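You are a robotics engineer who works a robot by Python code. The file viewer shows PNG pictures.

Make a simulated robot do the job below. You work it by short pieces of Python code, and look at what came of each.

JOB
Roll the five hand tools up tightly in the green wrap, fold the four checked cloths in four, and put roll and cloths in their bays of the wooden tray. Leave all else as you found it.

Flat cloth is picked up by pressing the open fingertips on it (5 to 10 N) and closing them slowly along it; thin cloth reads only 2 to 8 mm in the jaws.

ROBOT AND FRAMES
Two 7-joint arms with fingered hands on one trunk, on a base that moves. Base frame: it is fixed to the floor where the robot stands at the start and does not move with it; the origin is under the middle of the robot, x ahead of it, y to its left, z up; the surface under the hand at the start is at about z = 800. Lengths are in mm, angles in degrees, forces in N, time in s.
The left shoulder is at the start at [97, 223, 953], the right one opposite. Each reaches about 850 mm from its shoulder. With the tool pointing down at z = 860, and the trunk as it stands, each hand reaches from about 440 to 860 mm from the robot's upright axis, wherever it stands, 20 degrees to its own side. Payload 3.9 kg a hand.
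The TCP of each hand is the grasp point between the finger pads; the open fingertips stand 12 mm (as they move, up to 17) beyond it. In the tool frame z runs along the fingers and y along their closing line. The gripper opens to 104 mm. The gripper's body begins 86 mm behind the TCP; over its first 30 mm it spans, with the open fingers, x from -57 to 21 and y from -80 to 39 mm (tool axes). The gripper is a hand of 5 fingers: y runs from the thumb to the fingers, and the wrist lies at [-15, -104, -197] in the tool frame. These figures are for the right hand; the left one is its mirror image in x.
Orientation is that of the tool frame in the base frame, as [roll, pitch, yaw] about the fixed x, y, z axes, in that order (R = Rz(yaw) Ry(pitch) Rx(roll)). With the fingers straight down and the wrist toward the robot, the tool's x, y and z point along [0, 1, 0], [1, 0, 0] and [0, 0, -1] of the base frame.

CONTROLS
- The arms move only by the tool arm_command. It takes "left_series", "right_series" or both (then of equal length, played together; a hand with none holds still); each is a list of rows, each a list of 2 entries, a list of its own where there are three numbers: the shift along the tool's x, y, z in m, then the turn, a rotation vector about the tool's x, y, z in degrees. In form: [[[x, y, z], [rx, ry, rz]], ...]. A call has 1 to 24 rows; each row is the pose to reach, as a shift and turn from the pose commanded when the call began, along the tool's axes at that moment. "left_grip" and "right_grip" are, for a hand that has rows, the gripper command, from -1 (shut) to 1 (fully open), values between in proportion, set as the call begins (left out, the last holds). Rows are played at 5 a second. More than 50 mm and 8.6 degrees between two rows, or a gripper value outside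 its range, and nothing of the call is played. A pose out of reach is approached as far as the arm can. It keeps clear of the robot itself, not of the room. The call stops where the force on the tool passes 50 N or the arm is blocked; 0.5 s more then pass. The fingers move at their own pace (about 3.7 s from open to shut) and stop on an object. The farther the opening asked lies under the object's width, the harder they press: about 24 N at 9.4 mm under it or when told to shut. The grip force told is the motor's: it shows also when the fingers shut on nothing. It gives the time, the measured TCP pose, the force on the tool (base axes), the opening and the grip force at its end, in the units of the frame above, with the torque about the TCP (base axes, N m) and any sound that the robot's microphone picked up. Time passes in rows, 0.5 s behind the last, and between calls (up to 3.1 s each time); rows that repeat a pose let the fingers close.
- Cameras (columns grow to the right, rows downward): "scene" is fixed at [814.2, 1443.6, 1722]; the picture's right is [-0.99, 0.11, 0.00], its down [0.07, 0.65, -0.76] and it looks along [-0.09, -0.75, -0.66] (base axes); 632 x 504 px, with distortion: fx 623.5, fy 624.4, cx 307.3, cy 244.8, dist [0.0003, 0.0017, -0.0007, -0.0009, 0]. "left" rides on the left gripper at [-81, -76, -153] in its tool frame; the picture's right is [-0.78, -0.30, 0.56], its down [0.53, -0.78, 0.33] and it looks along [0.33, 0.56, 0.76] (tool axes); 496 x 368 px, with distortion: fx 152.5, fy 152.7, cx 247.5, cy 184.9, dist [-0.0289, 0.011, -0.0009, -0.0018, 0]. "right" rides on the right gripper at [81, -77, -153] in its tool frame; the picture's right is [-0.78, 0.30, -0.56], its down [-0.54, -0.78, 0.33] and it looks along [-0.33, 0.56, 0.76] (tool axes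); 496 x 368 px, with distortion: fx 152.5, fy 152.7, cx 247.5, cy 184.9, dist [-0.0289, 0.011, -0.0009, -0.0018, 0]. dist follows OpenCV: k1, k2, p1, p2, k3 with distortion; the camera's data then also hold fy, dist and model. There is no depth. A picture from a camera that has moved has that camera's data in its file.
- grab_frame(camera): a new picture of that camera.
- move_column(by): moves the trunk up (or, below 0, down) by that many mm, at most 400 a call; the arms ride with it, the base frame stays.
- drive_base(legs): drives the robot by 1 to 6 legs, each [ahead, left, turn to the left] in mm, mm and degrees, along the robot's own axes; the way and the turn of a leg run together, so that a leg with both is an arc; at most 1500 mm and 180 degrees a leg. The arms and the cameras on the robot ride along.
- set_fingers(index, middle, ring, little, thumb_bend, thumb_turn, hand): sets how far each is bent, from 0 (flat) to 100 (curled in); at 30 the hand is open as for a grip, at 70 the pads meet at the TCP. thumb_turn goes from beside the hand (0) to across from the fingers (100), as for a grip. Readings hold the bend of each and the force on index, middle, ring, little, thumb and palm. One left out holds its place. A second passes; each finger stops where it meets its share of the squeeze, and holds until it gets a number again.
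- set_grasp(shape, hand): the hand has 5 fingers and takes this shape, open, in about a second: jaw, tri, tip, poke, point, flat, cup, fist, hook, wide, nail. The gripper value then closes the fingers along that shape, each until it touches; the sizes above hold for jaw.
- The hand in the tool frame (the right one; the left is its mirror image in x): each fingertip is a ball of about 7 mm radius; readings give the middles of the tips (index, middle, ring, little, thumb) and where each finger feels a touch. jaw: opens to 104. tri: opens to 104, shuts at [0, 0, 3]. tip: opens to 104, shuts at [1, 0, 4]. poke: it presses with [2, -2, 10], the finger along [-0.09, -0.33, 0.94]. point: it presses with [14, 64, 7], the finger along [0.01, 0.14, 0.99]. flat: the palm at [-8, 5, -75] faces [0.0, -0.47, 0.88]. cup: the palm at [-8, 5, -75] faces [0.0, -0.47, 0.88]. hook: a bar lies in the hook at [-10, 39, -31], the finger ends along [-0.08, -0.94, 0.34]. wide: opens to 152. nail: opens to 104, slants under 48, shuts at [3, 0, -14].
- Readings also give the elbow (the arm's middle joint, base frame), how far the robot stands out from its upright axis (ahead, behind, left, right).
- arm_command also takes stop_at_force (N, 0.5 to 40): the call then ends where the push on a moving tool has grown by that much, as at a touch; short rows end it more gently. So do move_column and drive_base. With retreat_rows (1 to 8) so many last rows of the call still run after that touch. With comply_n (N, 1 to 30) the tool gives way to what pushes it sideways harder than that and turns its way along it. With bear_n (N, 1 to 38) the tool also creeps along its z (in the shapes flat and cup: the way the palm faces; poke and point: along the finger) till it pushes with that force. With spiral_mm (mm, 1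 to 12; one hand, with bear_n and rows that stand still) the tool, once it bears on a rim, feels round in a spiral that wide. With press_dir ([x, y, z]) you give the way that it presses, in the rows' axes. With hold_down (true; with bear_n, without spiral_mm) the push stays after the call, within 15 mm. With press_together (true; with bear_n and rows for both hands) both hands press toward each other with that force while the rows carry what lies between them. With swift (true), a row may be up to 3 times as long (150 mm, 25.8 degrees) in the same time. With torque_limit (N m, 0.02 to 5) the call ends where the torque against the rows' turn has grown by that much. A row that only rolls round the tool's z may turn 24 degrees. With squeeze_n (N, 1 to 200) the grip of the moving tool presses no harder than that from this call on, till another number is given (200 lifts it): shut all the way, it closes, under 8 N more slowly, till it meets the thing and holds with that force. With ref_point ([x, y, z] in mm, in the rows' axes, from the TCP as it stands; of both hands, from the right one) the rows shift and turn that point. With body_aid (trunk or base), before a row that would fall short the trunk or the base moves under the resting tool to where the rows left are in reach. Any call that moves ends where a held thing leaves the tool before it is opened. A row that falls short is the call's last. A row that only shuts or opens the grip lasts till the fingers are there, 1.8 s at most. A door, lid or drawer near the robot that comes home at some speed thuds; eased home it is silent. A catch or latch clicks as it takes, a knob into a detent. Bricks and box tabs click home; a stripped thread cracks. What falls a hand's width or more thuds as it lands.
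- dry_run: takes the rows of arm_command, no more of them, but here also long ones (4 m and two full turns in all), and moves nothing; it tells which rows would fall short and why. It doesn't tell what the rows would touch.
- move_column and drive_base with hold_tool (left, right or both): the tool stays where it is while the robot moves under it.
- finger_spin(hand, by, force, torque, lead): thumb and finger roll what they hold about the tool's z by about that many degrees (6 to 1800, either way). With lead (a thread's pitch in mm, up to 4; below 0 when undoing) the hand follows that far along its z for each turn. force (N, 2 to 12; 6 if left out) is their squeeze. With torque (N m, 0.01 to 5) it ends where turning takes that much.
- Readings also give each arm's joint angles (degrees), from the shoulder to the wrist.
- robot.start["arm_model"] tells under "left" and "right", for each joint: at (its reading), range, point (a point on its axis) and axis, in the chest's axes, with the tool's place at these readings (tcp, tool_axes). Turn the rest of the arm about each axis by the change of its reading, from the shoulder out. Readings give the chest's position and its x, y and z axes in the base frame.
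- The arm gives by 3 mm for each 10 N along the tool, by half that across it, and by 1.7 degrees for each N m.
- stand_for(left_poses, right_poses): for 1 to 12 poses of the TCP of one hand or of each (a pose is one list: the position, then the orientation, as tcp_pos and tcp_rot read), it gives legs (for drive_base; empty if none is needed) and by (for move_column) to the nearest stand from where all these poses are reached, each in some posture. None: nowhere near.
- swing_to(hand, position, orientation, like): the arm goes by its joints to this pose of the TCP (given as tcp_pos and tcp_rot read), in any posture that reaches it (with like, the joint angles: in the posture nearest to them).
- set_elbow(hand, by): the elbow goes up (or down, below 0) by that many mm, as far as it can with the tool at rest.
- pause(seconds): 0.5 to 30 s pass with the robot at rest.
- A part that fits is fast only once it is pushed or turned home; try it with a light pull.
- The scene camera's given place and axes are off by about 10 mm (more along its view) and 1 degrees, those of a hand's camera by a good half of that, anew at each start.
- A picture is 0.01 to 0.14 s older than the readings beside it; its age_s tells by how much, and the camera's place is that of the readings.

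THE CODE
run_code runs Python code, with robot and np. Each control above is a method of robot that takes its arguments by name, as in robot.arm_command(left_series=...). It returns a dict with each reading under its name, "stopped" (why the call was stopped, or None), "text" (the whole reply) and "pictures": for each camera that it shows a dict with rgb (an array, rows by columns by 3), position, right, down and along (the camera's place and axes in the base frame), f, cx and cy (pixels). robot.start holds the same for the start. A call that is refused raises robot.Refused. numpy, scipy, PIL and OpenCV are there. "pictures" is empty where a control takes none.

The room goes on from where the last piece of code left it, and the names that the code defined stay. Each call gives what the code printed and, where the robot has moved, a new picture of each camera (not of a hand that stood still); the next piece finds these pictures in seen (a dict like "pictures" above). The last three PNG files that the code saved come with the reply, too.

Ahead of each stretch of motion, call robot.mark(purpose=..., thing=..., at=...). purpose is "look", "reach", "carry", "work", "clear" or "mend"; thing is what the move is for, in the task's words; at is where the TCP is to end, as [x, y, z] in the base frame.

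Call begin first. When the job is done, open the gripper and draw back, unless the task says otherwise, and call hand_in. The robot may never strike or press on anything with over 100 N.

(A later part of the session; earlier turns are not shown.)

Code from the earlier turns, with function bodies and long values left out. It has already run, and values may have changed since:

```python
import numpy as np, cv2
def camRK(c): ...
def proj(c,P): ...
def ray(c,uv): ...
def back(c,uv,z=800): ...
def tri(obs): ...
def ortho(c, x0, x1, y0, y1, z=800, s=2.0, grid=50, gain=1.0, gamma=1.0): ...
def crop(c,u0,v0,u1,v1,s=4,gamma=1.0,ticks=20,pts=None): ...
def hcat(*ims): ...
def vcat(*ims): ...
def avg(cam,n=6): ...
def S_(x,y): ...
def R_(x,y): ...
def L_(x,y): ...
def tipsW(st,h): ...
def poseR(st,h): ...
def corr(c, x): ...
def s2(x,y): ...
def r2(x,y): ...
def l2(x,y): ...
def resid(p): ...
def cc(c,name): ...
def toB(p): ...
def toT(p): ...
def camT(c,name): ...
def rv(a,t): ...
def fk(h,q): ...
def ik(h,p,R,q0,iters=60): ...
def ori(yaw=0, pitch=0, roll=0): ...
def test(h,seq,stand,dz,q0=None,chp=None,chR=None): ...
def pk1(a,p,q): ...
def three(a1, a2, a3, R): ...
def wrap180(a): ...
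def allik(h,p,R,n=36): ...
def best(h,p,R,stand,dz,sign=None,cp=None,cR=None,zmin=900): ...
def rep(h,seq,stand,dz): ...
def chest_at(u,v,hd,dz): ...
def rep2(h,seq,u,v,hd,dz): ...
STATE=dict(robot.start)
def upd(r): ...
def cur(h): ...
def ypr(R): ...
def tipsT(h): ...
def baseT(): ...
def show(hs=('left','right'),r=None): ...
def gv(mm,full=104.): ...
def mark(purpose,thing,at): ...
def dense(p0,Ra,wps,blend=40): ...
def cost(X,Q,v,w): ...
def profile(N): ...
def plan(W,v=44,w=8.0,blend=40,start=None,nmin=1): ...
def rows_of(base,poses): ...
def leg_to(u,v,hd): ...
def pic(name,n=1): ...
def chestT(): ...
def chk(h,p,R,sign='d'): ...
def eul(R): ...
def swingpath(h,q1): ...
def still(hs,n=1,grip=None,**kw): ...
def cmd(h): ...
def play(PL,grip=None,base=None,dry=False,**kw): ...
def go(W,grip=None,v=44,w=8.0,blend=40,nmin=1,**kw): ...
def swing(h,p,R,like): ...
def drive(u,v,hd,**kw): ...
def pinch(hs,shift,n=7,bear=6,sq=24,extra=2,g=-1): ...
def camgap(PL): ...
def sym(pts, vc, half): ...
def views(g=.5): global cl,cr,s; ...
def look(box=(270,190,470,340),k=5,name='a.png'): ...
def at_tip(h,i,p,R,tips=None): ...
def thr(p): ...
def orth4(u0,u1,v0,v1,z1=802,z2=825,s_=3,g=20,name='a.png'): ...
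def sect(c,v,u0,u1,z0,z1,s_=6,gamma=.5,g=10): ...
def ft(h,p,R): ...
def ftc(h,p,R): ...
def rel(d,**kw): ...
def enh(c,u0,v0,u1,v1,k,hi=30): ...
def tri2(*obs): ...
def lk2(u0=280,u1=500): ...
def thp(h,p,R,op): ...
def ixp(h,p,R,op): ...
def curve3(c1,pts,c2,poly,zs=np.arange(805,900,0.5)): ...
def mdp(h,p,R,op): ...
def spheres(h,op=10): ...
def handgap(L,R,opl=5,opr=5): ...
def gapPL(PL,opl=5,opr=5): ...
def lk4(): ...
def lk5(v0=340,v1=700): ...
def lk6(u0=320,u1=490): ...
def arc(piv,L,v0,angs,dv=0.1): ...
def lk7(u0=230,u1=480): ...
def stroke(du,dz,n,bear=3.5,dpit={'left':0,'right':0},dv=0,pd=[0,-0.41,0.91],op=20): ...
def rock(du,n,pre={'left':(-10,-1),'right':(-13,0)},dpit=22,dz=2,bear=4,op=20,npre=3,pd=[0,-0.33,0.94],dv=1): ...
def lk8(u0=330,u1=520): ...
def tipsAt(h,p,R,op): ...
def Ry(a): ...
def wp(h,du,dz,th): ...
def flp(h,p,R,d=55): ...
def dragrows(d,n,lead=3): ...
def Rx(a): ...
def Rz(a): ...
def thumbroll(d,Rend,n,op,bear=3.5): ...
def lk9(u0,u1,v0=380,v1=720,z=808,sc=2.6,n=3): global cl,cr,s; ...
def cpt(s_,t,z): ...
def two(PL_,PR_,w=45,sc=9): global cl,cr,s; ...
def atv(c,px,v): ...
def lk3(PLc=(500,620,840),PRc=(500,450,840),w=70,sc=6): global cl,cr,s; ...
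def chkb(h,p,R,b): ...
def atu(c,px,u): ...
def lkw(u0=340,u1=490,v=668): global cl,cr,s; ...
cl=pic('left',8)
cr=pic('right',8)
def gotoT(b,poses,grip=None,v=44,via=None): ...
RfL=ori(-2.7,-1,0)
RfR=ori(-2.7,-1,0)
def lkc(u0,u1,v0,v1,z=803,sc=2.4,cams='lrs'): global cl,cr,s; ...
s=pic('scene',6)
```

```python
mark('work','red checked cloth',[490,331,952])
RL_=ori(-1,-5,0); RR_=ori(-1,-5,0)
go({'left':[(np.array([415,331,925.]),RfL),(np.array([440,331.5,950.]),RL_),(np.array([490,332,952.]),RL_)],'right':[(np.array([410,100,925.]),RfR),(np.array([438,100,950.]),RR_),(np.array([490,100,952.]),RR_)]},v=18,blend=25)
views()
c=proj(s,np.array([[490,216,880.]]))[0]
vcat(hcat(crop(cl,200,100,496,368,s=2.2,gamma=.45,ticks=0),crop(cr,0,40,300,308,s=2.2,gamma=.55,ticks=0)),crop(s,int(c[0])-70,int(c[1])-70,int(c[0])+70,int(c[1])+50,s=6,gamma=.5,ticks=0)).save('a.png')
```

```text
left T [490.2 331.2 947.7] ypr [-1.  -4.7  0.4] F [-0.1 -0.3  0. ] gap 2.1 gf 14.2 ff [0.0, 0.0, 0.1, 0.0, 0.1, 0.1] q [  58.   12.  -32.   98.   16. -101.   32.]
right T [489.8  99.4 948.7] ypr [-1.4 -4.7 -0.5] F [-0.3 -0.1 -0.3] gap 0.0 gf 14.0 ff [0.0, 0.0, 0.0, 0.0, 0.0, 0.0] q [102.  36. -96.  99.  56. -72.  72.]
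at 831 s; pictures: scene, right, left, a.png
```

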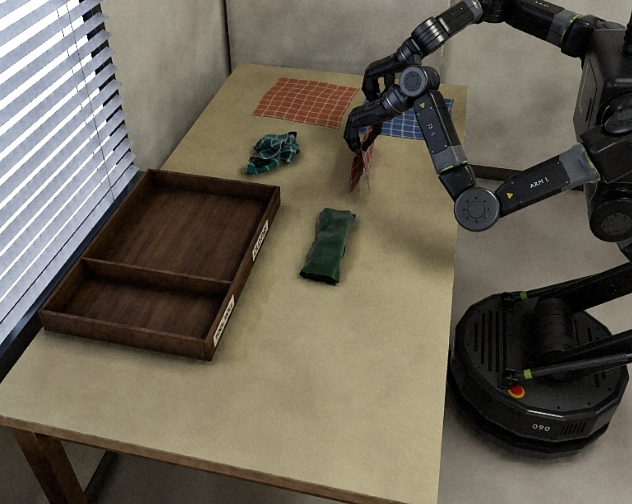

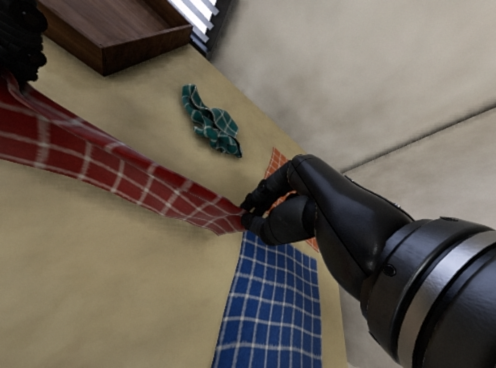

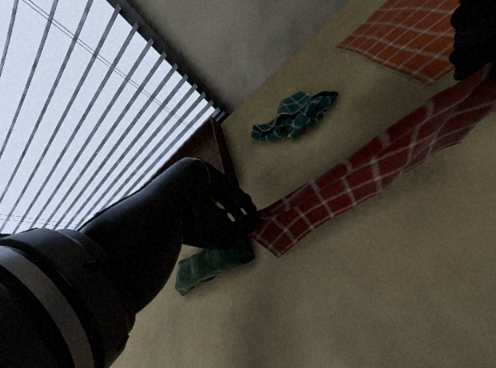

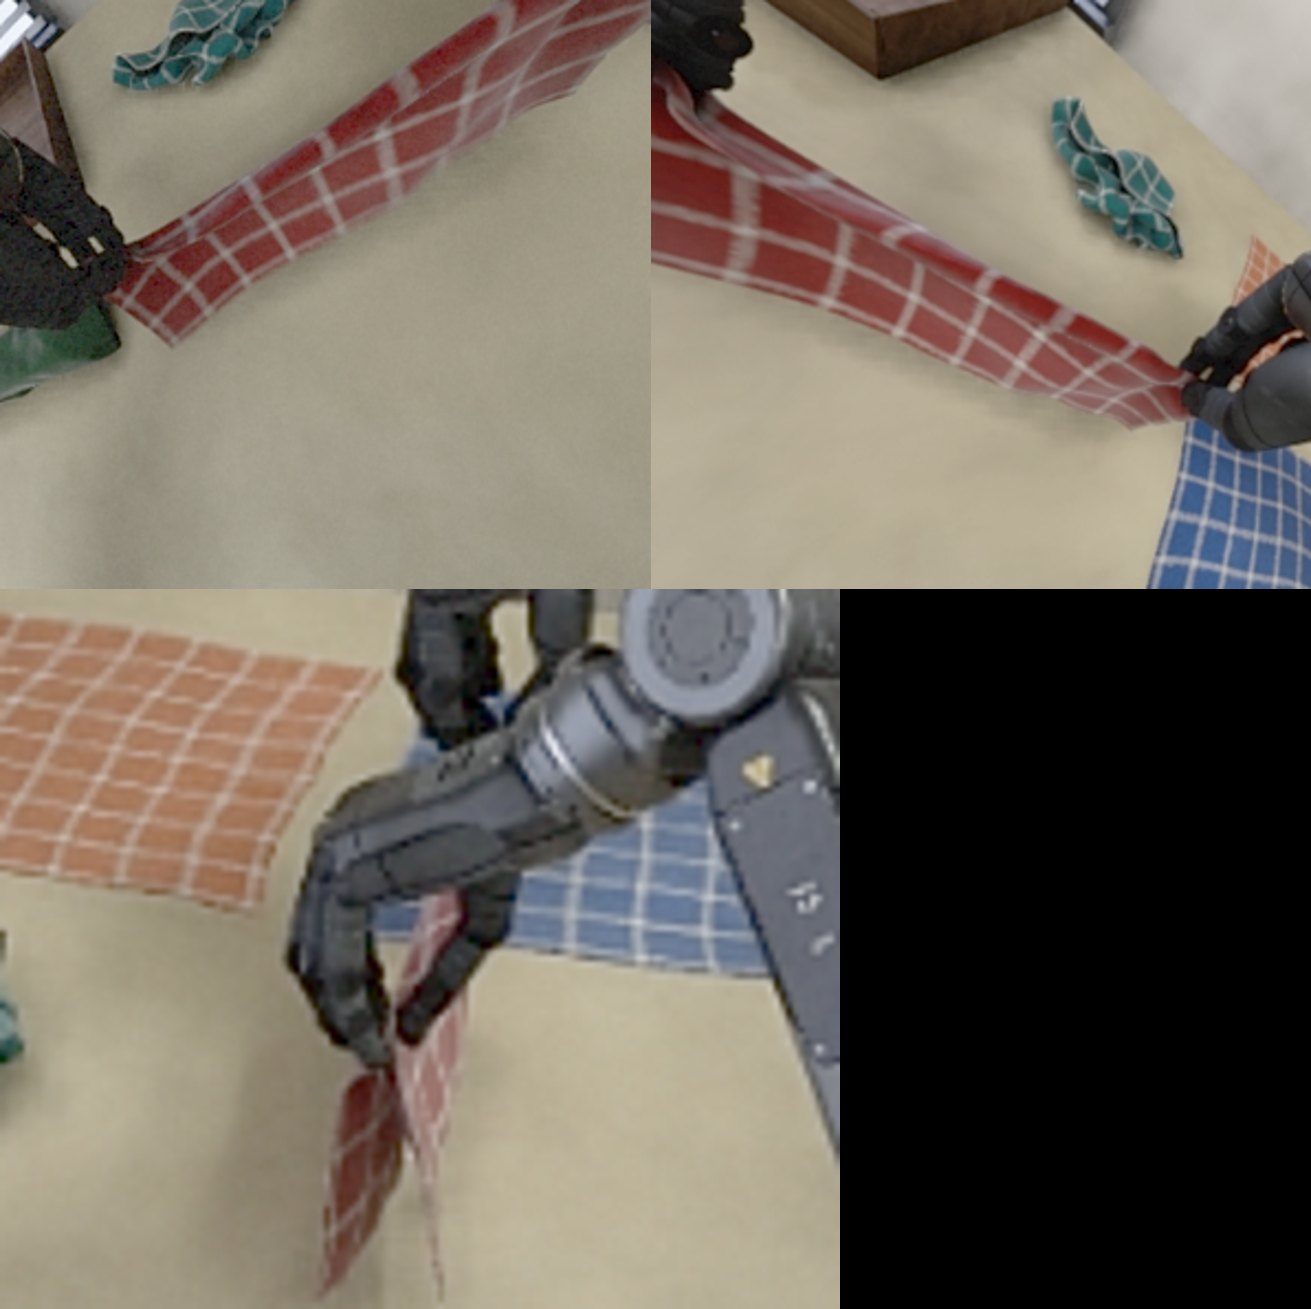

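```python
def layW(vl,vr,u0,u1,z0=950,z1=820,p1=-38,yaw=0,du=0):
    W={}
    for h,v,d in (('left',vl,du/2),('right',vr,-du/2)):
        W[h]=[(np.array([u0+d-28,v,z0-14.]),ori(yaw,-10,0)),(np.array([(u0+u1)/2+d-8,v,(z0+z1)/2]),ori(yaw,p1*0.6,0)),(np.array([u1+d+16,v,z1+3.]),ori(yaw,p1,0)),(np.array([u1+d,v,z1]),ori(yaw,p1,0))]
    return W
for u1 in (335,350):
    PL=plan(layW(332,100,490,u1),v=22,blend=25,start={h:cmd(h) for h in ('left','right')})
    print(u1,len(PL['left']),gapPL(PL,0,0)); r=play(PL,dry=True)
for u in (400,420,440):
    print(u,chk('left',np.array([u,216,813.]),ori(-90,0,0)))
```

```text
335 11 (np.float64(22.0), 34, 34)
dry 11 every row is in reach
left fingertips at the last pose, as now bent (base frame): [[425.0, 204.0, 817.0], [431.0, 223.0, 818.0], [430.0, 240.0, 817.0], [429.0, 256.0, 828.0], [415.0, 213.0, 810.0]]
right fingertips at the last pose, as now bent (base frame): [[357.0, -3.0, 816.0], [350.0, -21.0, 817.0], [340.0, -35.0, 817.0], [330.0, -48.0, 828.0], [344.0, -6.0, 810.0]]
350 11 (np.float64(22.0), 34, 34)
dry 11 every row is in reach
left fingertips at the last pose, as now bent (base frame): [[440.0, 200.0, 817.0], [445.0, 218.0, 818.0], [444.0, 235.0, 817.0], [444.0, 251.0, 828.0], [430.0, 208.0, 810.0]]
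right fingertips at the last pose, as now bent (base frame): [[371.0, -8.0, 816.0], [364.0, -25.0, 817.0], [354.0, -40.0, 817.0], [344.0, -52.0, 828.0], [358.0, -11.0, 810.0]]
400 (46, array([ 84.,  24., -92.,  81., 105., -52., -42.]), array([ 238.,  562., 1056.]))
420 (44, array([ 82.,  21., -89.,  75., 106., -55., -46.]), array([ 241.,  550., 1050.]))
440 (41, array([ 81.,  19., -86.,  68., 106., -58., -50.]), array([ 244.,  536., 1044.]))
at 831 s; pictures: scene
```

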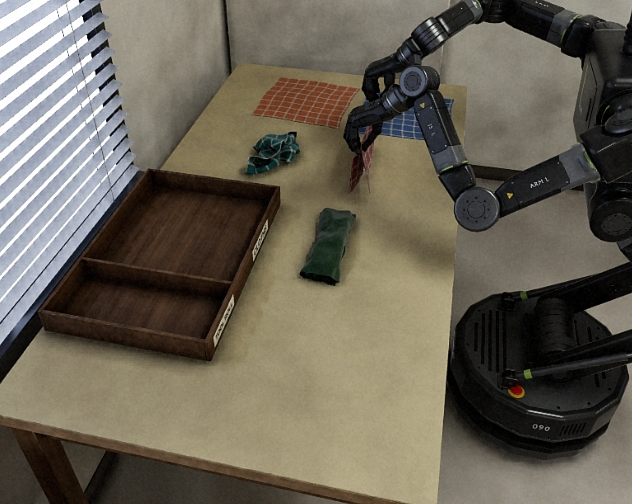

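```python
mark('work','red checked cloth',[342,332,822])
PL=plan(layW(332,100,490,342,z1=822),v=17,blend=25,start={h:cmd(h) for h in ('left','right')})
r=play(PL)
print(tipsT('left'),tipsT('right'))
lkc(260,540,40,400,z=805,sc=1.7)
```

```text
left T [341.1 332.5 819.2] ypr [ -0.1 -37.7   0.3] F [ 0.2 -0.6  1. ] gap 2.1 gf 14.0 ff [0.1, 0.0, 0.0, 0.0, 0.0, 0.0] q [ 13.  29. -50. 129. -38. -69.  62.]
right T [341.   99.6 819.1] ypr [  0.  -37.5  -0.5] F [-1.3 -0.1 -1.1] gap 0.0 gf 13.5 ff [0.1, 0.0, 0.0, 0.0, 0.1, 0.0] q [  74.   41. -117.  131.  -23.  -95.  109.]
[[349.1 325.1 820.9]
 [348.  344.  820. ]
 [342.  361.  820.3]
 [335.6 374.5 831.4]
 [337.  331.6 813.4]] [[346.6 106.7 818.6]
 [345.8  88.4 819.8]
 [340.9  72.  819.1]
 [334.9  56.6 829.9]
 [335.3 100.2 811.7]]
at 835 s; pictures: scene, right, left, a.png
```

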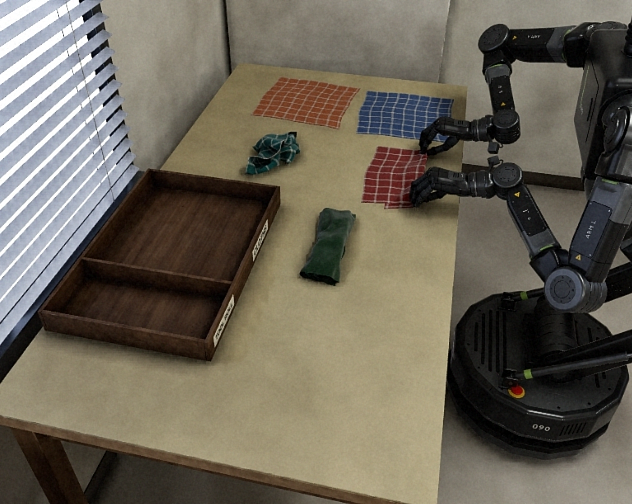

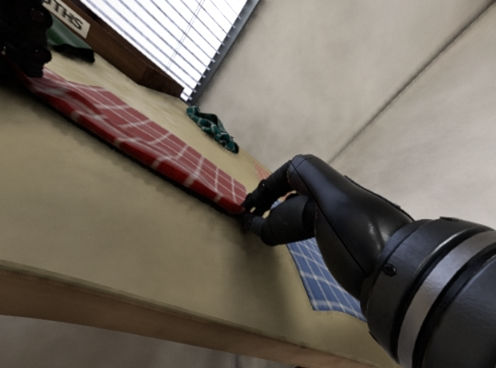

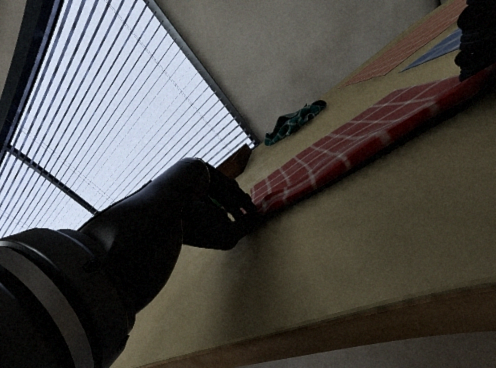

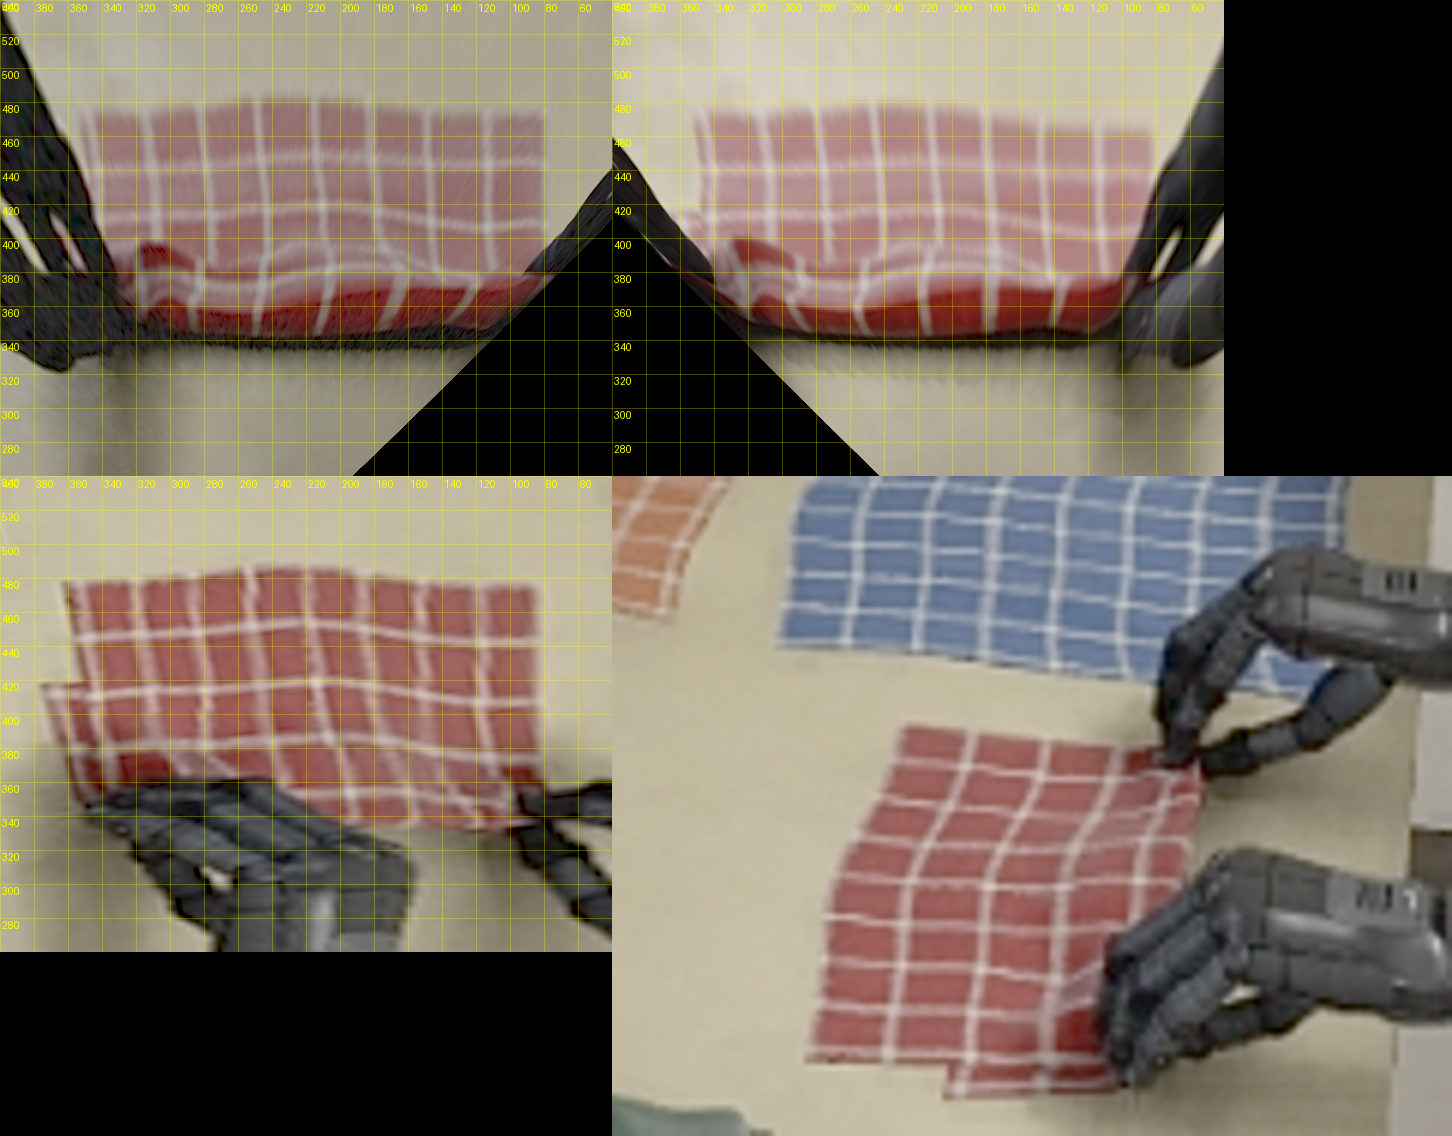

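```python
mark('mend','red checked cloth',[500,332,958])
Rp=ori(0,-38,0)
go({'left':[(np.array([375,332,880.]),Rp),(np.array([430,332,945.]),Rp),(np.array([500,332,958.]),Rp)],'right':[(np.array([375,100,880.]),Rp),(np.array([430,100,945.]),Rp),(np.array([500,100,958.]),Rp)]},v=24,blend=30)
def hang(P,vs=(350,216,80)):
    global s,cl,cr
    s=pic('scene',6); cl=pic('left',4); cr=pic('right',4)
    c=proj(s,np.array([P],float))[0]
    vcat(hcat(crop(cl,200,100,496,368,s=2.2,gamma=.45,ticks=0),crop(cr,0,100,300,368,s=2.2,gamma=.55,ticks=0)),crop(s,int(c[0])-70,int(c[1])-60,int(c[0])+70,int(c[1])+45,s=7,gamma=.5,ticks=0)).save('a.png')
hang([500,216,880])
```

```text
left T [500.1 332.2 952.9] ypr [ -0.2 -37.6   0.3] F [-0.  -0.6  0.5] gap 2.1 gf 13.7 ff [0.0, 0.0, 0.0, 0.0, 0.1, 0.1] q [ 43.  20. -39. 113. -10. -74.  45.]
right T [500.5  99.3 954.3] ypr [ -0.  -37.9  -0.3] F [-1.2 -0.1 -1.1] gap 0.0 gf 14.0 ff [0.0, 0.0, 0.1, 0.0, 0.0, 0.0] q [  93.   41. -102.  115.    6.  -73.   97.]
at 839 s; pictures: scene, right, left, a.png
```

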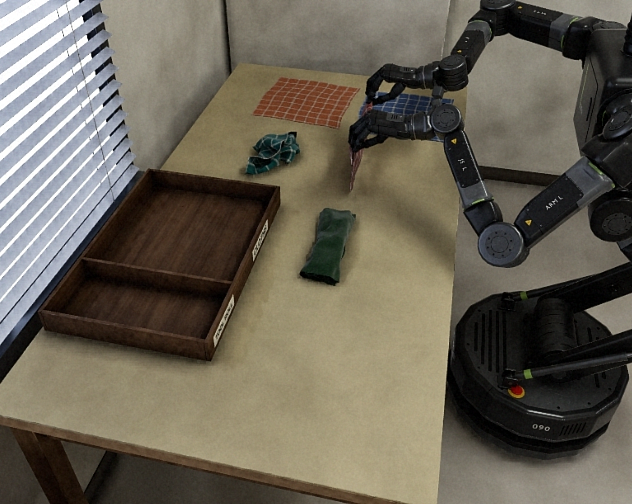

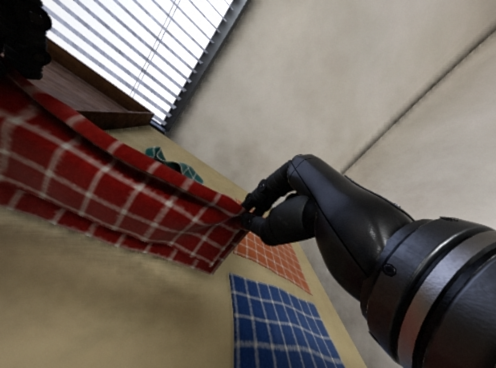

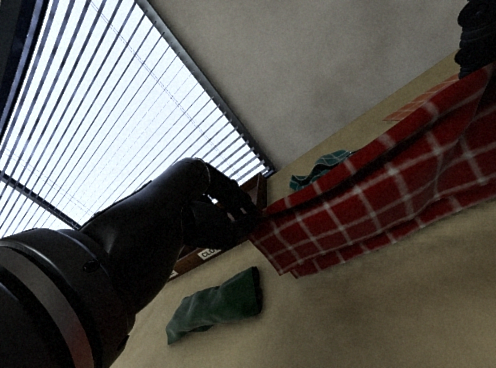

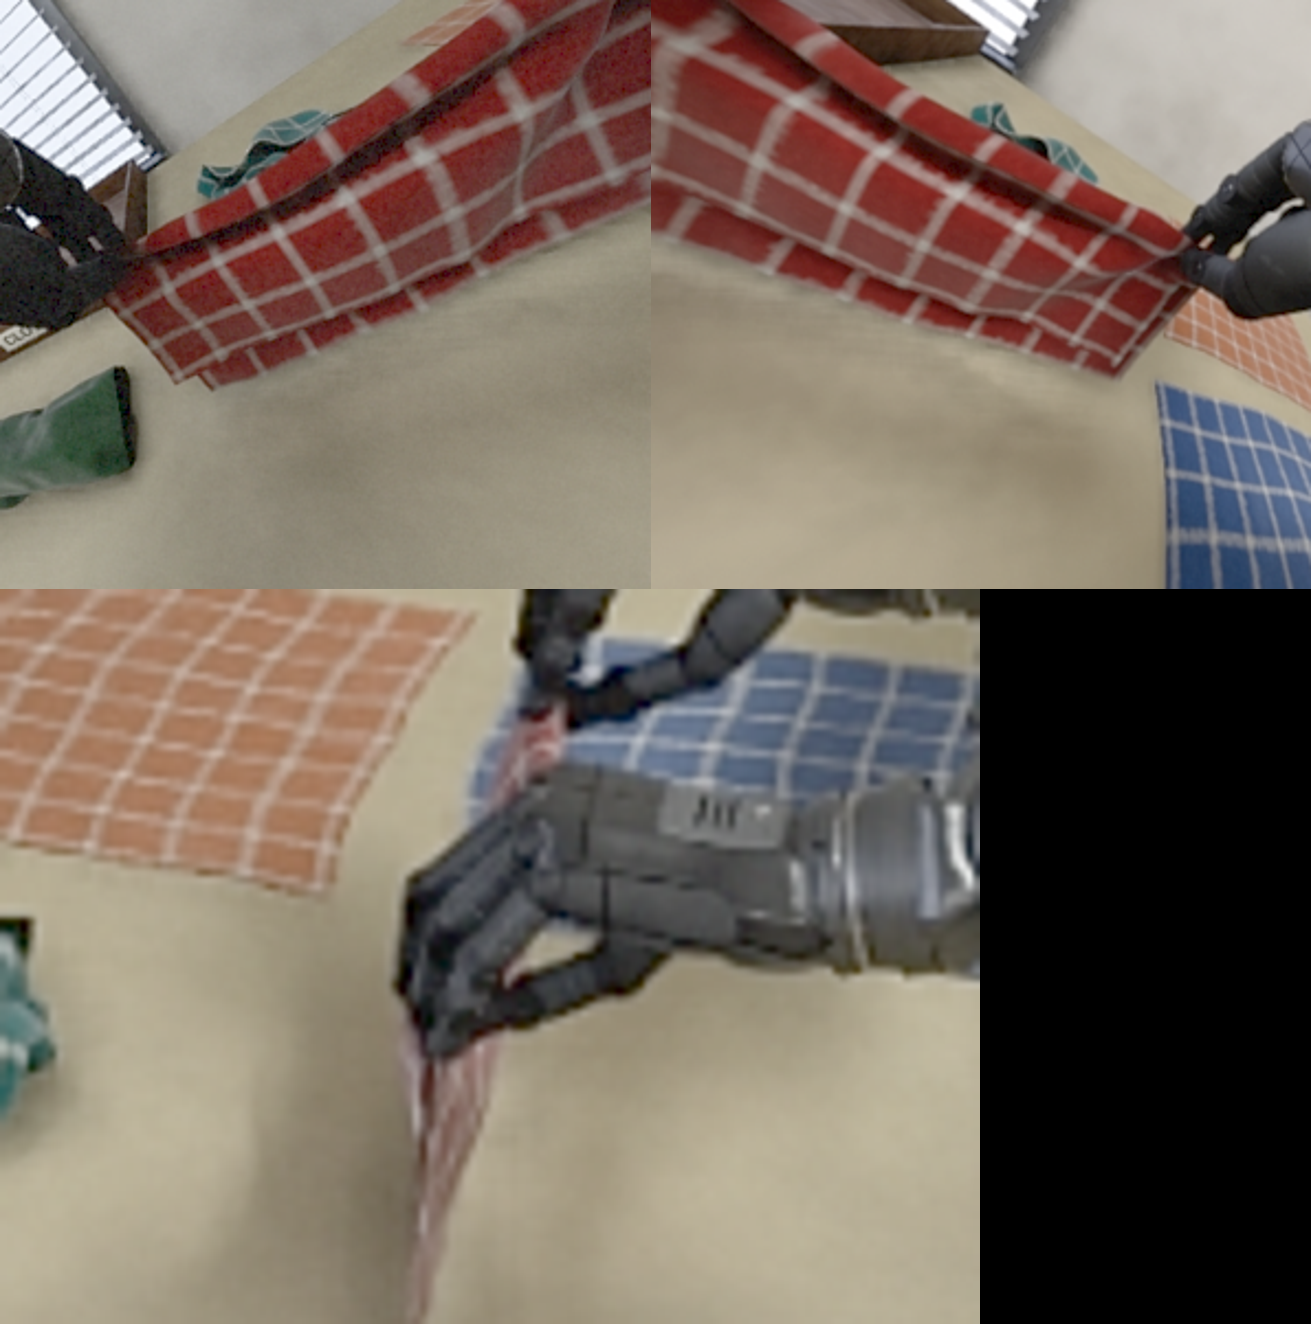

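```python
def secu(c,u,v0,v1,z0,z1,s_=3,gamma=.5):
    import cv2
    from PIL import Image, ImageDraw
    vs=np.arange(v1,v0,-1/s_); zs=np.arange(z1,z0,-1/s_)
    V,Z=np.meshgrid(vs,zs); P=np.stack([np.full(V.size,u),V.ravel(),Z.ravel()],1)
    px=proj(c,P).reshape(V.shape+(2,)).astype(np.float32)
    im=cv2.remap(np.asarray(c['rgb']).astype(np.float32),px[...,0],px[...,1],cv2.INTER_CUBIC)
    im=Image.fromarray((np.clip(im/255,0,1)**gamma*255).astype(np.uint8)); d=ImageDraw.Draw(im,'RGBA')
    for v in range(int(np.ceil(v0/20))*20,int(v1)+1,20): d.line([((v1-v)*s_,0),((v1-v)*s_,im.size[1])],fill=(255,255,0,70)); d.text(((v1-v)*s_+2,2),str(v),fill=(255,255,0))
    for z in range(int(np.ceil(z0/20))*20,int(z1)+1,20): d.line([(0,(z1-z)*s_),(im.size[0],(z1-z)*s_)],fill=(255,255,0,70)); d.text((2,(z1-z)*s_+2),str(z),fill=(255,255,0))
    return im
vcat(secu(cl,508,50,380,790,980,s_=3.4,gamma=.42),secu(cr,508,50,380,790,980,s_=3.4)).save('a.png')
sect(s,352,440,580,790,980,s_=5).save('b.png')
```

```text
at 839 s; pictures: a.png, b.png
```

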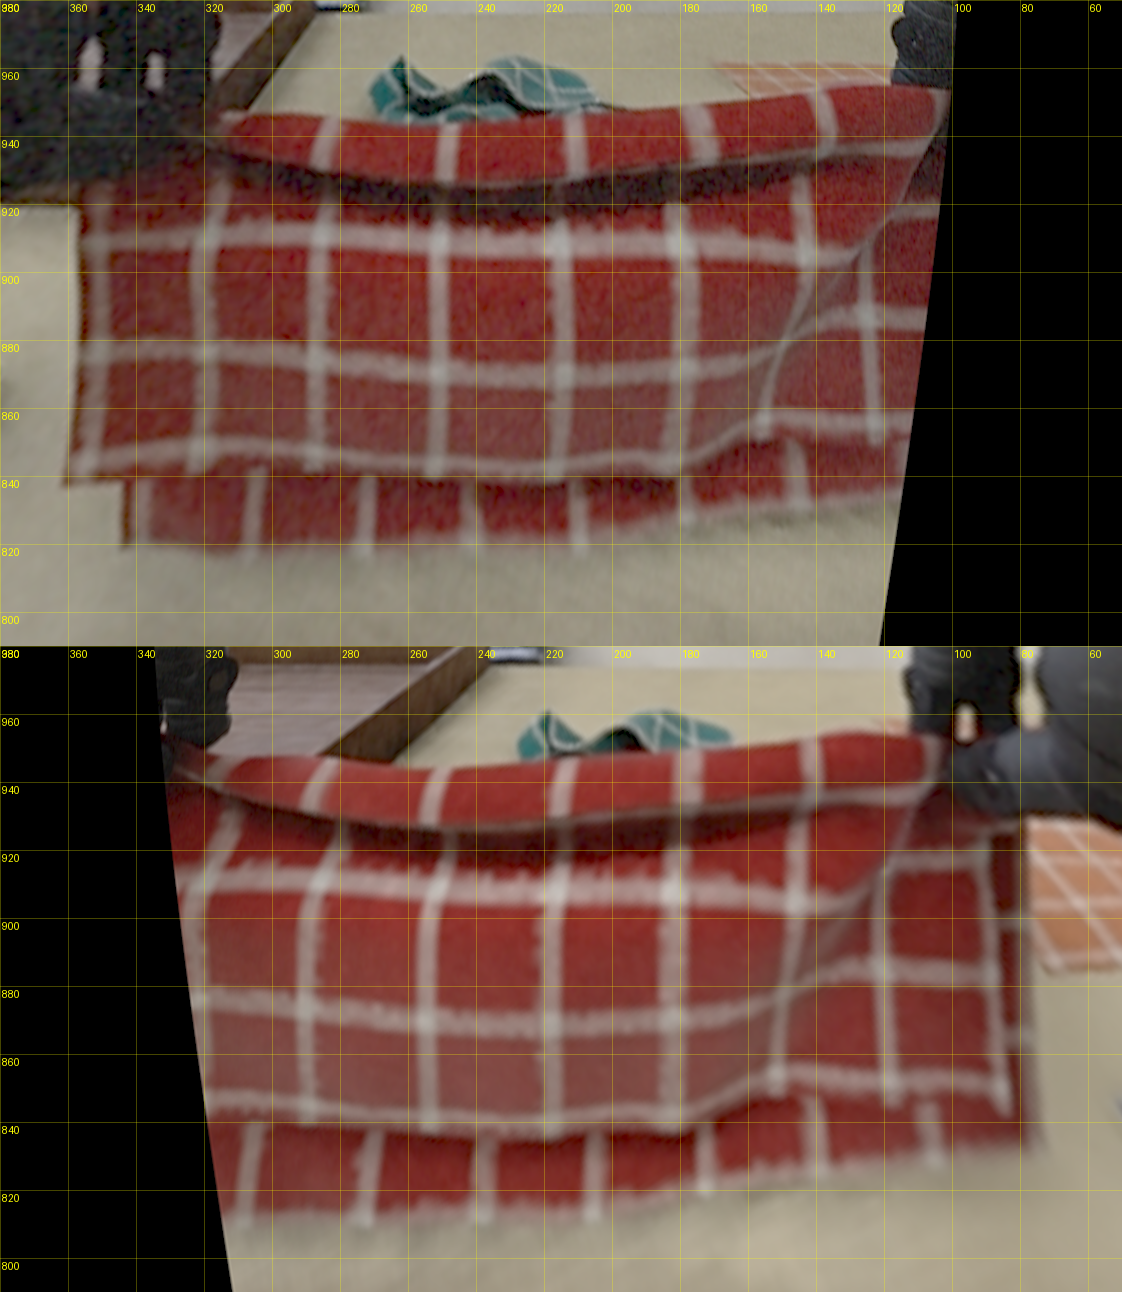

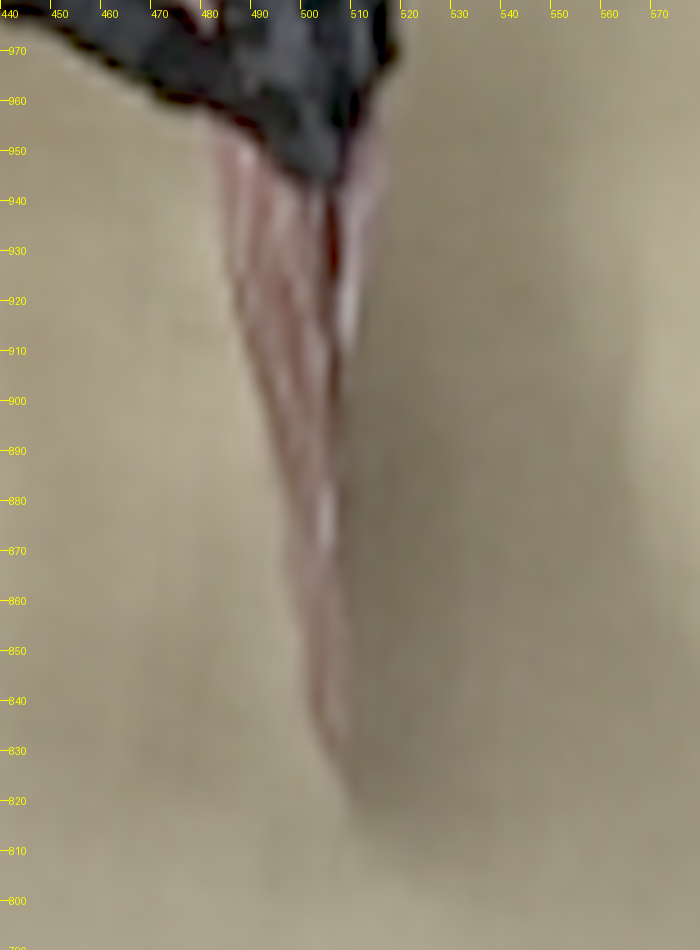

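```python
mark('work','red checked cloth',[332,332,822])
W={h:[(np.array([462,v,938.]),Rp),(np.array([352,v,828.]),Rp),(np.array([332,v,822.]),Rp)] for h,v in (('left',332),('right',100))}
PL=plan(W,v=42,blend=25,start={h:cmd(h) for h in W})
print([p.round(0) for p,_ in PL['left']])
r=play(PL)
print(tipsT('left'),tipsT('right'))
lkc(260,540,40,400,z=805,sc=1.7)
```

```text
[array([481., 332., 948.]), array([449., 332., 925.]), array([422., 332., 898.]), array([394., 332., 870.]), array([367., 332., 843.]), array([345., 332., 826.]), array([332., 332., 822.])]
left T [331.8 333.  818.4] ypr [ -0.1 -37.7   0.3] F [ 0.2 -0.3  0.8] gap 2.1 gf 14.1 ff [0.1, 0.0, 0.0, 0.0, 0.0, 0.1] q [ 10.  29. -49. 130. -40. -69.  61.]
right T [330.6  99.3 819.4] ypr [ -0.  -37.9  -0.3] F [-1.3 -0.2 -1.2] gap 0.0 gf 13.3 ff [0.0, 0.0, 0.0, 0.0, 0.1, 0.0] q [  73.   41. -118.  132.  -24.  -97.  109.]
[[340.  325.  819.3]
 [338.8 344.5 819.2]
 [332.8 361.5 819.5]
 [326.4 375.1 830.6]
 [327.8 332.2 812.6]] [[336.1 106.5 819. ]
 [335.3  88.2 820.1]
 [330.5  71.7 819.3]
 [324.5  56.3 830. ]
 [324.9 100.  811.9]]
at 842 s; pictures: scene, right, left, a.png
```

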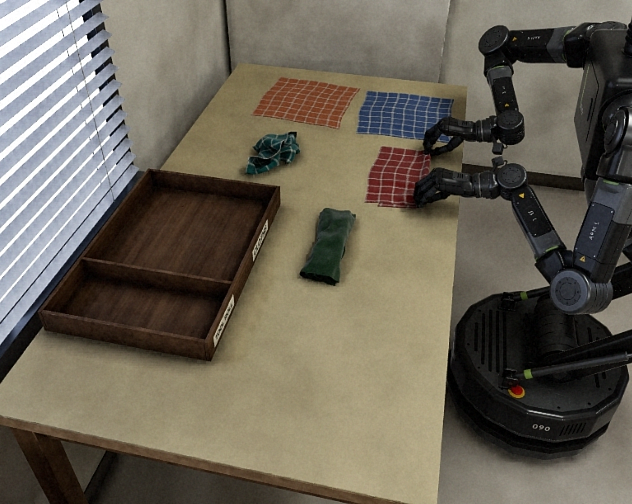

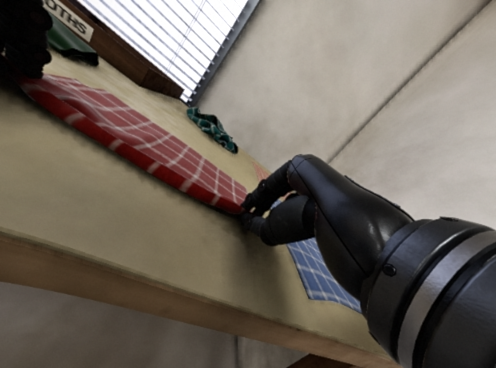

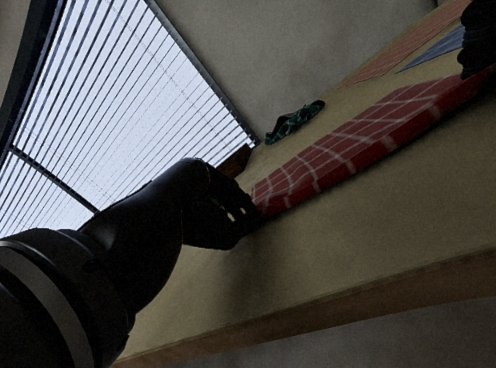

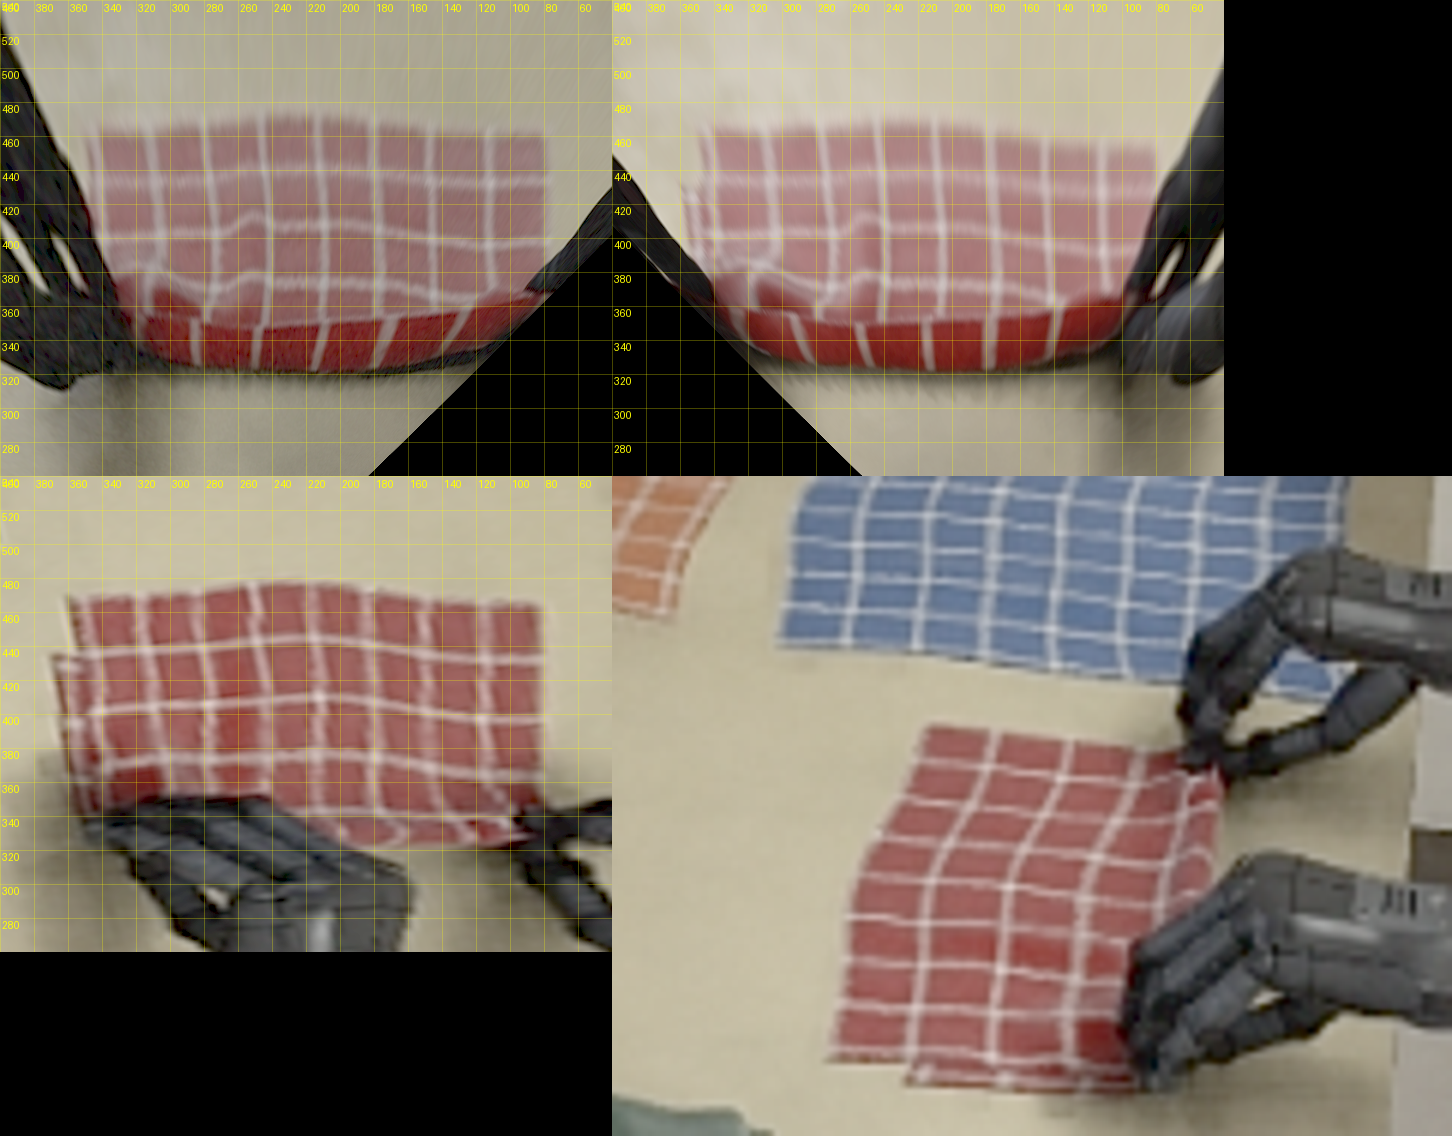

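```python
def release(hs,op=26,back=48,upz=55,n0=4,v=22,extra=None,lift0=4):
    PL={}
    for h in hs:
        p,R=cmd(h); y=R[:,1]; d=-np.array([y[0],y[1],0.]); d/=np.linalg.norm(d)
        p1=p+y*op/2
        rows=[(p+y*op/2*(i+1)/n0,R) for i in range(n0)]
        W=[(p1+d*back+np.array([0,0,lift0]),R),(p1+d*(back+8)+np.array([0,0,upz]),R)]+(extra[h] if extra and h in extra else [])
        PL[h]=(rows,W,(p1,R))
    P2=plan({h:PL[h][1] for h in hs},v=v,blend=20,start={h:PL[h][2] for h in hs})
    return {h:PL[h][0]+P2[h] for h in hs}
PL=release(['left','right'],back=42,upz=50)
r=play(PL,dry=True); print(gapPL(PL,26,26))
if 'every row is in reach' in r['text']:
    mark('clear','red checked cloth',PL['left'][-1][0])
    r=play(PL,grip={'left':gv(26),'right':gv(26)})
    lkc(260,540,40,400,z=805,sc=1.7)
```

```text
dry 10 right hand would fall short: row 9, 10 (row 9: joint 4 at its end (1 is at the shoulder); short by 3.0 mm and 0.0 degrees; the last pose is in reach with the trunk moved by 50.0 mm; with body_aid the robot looks for a place from which the rows are in reach)
left fingertips at the last pose, as now bent (base frame): [[386.0, 216.0, 878.0], [390.0, 235.0, 878.0], [390.0, 252.0, 878.0], [389.0, 268.0, 889.0], [376.0, 226.0, 871.0]]
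right fingertips at the last pose, as now bent (base frame): [[316.0, 11.0, 876.0], [310.0, -7.0, 877.0], [300.0, -22.0, 877.0], [290.0, -34.0, 888.0], [303.0, 8.0, 870.0]]
(np.float64(22.0), 34, 34)
at 842 s; pictures: scene
```

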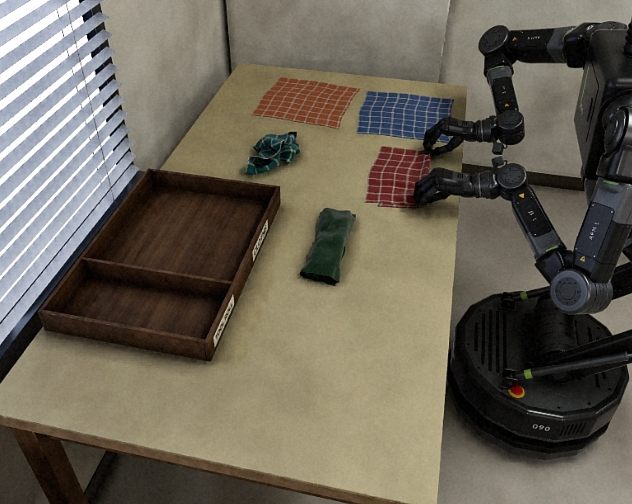

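```python
def release(hs,ends,op=26,back=42,n0=4,v=22,lift0=4):
    PL={}
    for h in hs:
        p,R=cmd(h); y=R[:,1]; d=-np.array([y[0],y[1],0.]); d/=np.linalg.norm(d)
        p1=p+y*op/2
        rows=[(p+y*op/2*(i+1)/n0,R) for i in range(n0)]
        W=[(p1+d*back+np.array([0,0,lift0]),R)]+ends[h]
        PL[h]=(rows,W,(p1,R))
    P2=plan({h:PL[h][1] for h in hs},v=v,blend=15,start={h:PL[h][2] for h in hs})
    return {h:PL[h][0]+P2[h] for h in hs}
PL=release(['left','right'],{'left':[(np.array([305,335,885.]),ori(0,-20,0))],'right':[(np.array([305,70,885.]),ori(0,-20,0))]})
r=play(PL,dry=True); print(gapPL(PL,26,26))
if 'every row is in reach' in r['text']:
    mark('clear','red checked cloth',PL['left'][-1][0])
    r=play(PL,grip={'left':gv(26),'right':gv(26)})
    lkc(260,540,40,400,z=805,sc=1.7)
```

```text
dry 10 right hand would fall short: row 8, 9, 10 (row 8: joint 4 at its end (1 is at the shoulder); short by 6.0 mm and 2.0 degrees; the last pose is in reach with the trunk moved by 50.0 mm; with body_aid the robot looks for a place from which the rows are in reach)
left fingertips at the last pose, as now bent (base frame): [[399.0, 215.0, 881.0], [403.0, 234.0, 881.0], [403.0, 251.0, 882.0], [405.0, 266.0, 895.0], [387.0, 226.0, 878.0]]
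right fingertips at the last pose, as now bent (base frame): [[319.0, -22.0, 880.0], [312.0, -40.0, 881.0], [303.0, -54.0, 882.0], [296.0, -68.0, 894.0], [304.0, -24.0, 877.0]]
(np.float64(22.0), 34, 34)
at 842 s; pictures: scene
```

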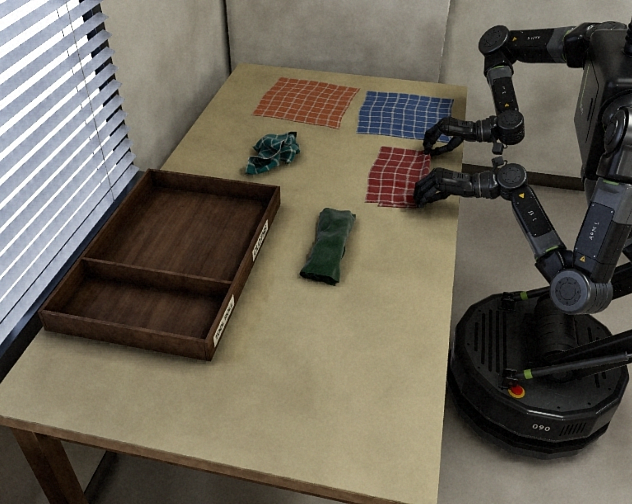

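```python
PL=release(['left','right'],{'left':[(np.array([305,335,865.]),ori(0,-28,0)),(np.array([335,340,900.]),ori(0,-15,0))],'right':[(np.array([312,80,862.]),ori(0,-36,0)),(np.array([360,20,905.]),ori(0,-25,0))]},back=38)
r=play(PL,dry=True); print(gapPL(PL,26,26))
if 'every row is in reach' in r['text']:
    mark('clear','red checked cloth',PL['left'][-1][0])
    r=play(PL,grip={'left':gv(26),'right':gv(26)})
    lkc(260,540,40,400,z=805,sc=1.7)
```

```text
dry 13 every row is in reach
left fingertips at the last pose, as now bent (base frame): [[429.0, 210.0, 895.0], [434.0, 230.0, 895.0], [433.0, 246.0, 897.0], [437.0, 261.0, 909.0], [417.0, 221.0, 893.0]]
right fingertips at the last pose, as now bent (base frame): [[356.0, -86.0, 900.0], [349.0, -104.0, 901.0], [339.0, -119.0, 902.0], [332.0, -132.0, 914.0], [341.0, -89.0, 897.0]]
(np.float64(22.0), 34, 34)
left T [334.9 339.8 896.8] ypr [ -0.1 -14.7   0.3] F [ 0.2 -0.3  0.3] gap 25.2 gf 0.0 ff [0.1, 0.0, 0.0, 0.0, 0.0, 0.1] q [  31.   18.  -35.  137.   -2. -106.   38.]
right T [359.3  19.4 902.3] ypr [ -0.1 -24.9  -0. ] F [-1.  -0.2 -1. ] gap 24.8 gf 0.0 ff [0.0, 0.0, 0.0, 0.1, 0.0, 0.0] q [  93.   63. -108.  139.   10.  -74.   95.]
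at 845 s; pictures: scene, right, left, a.png
```

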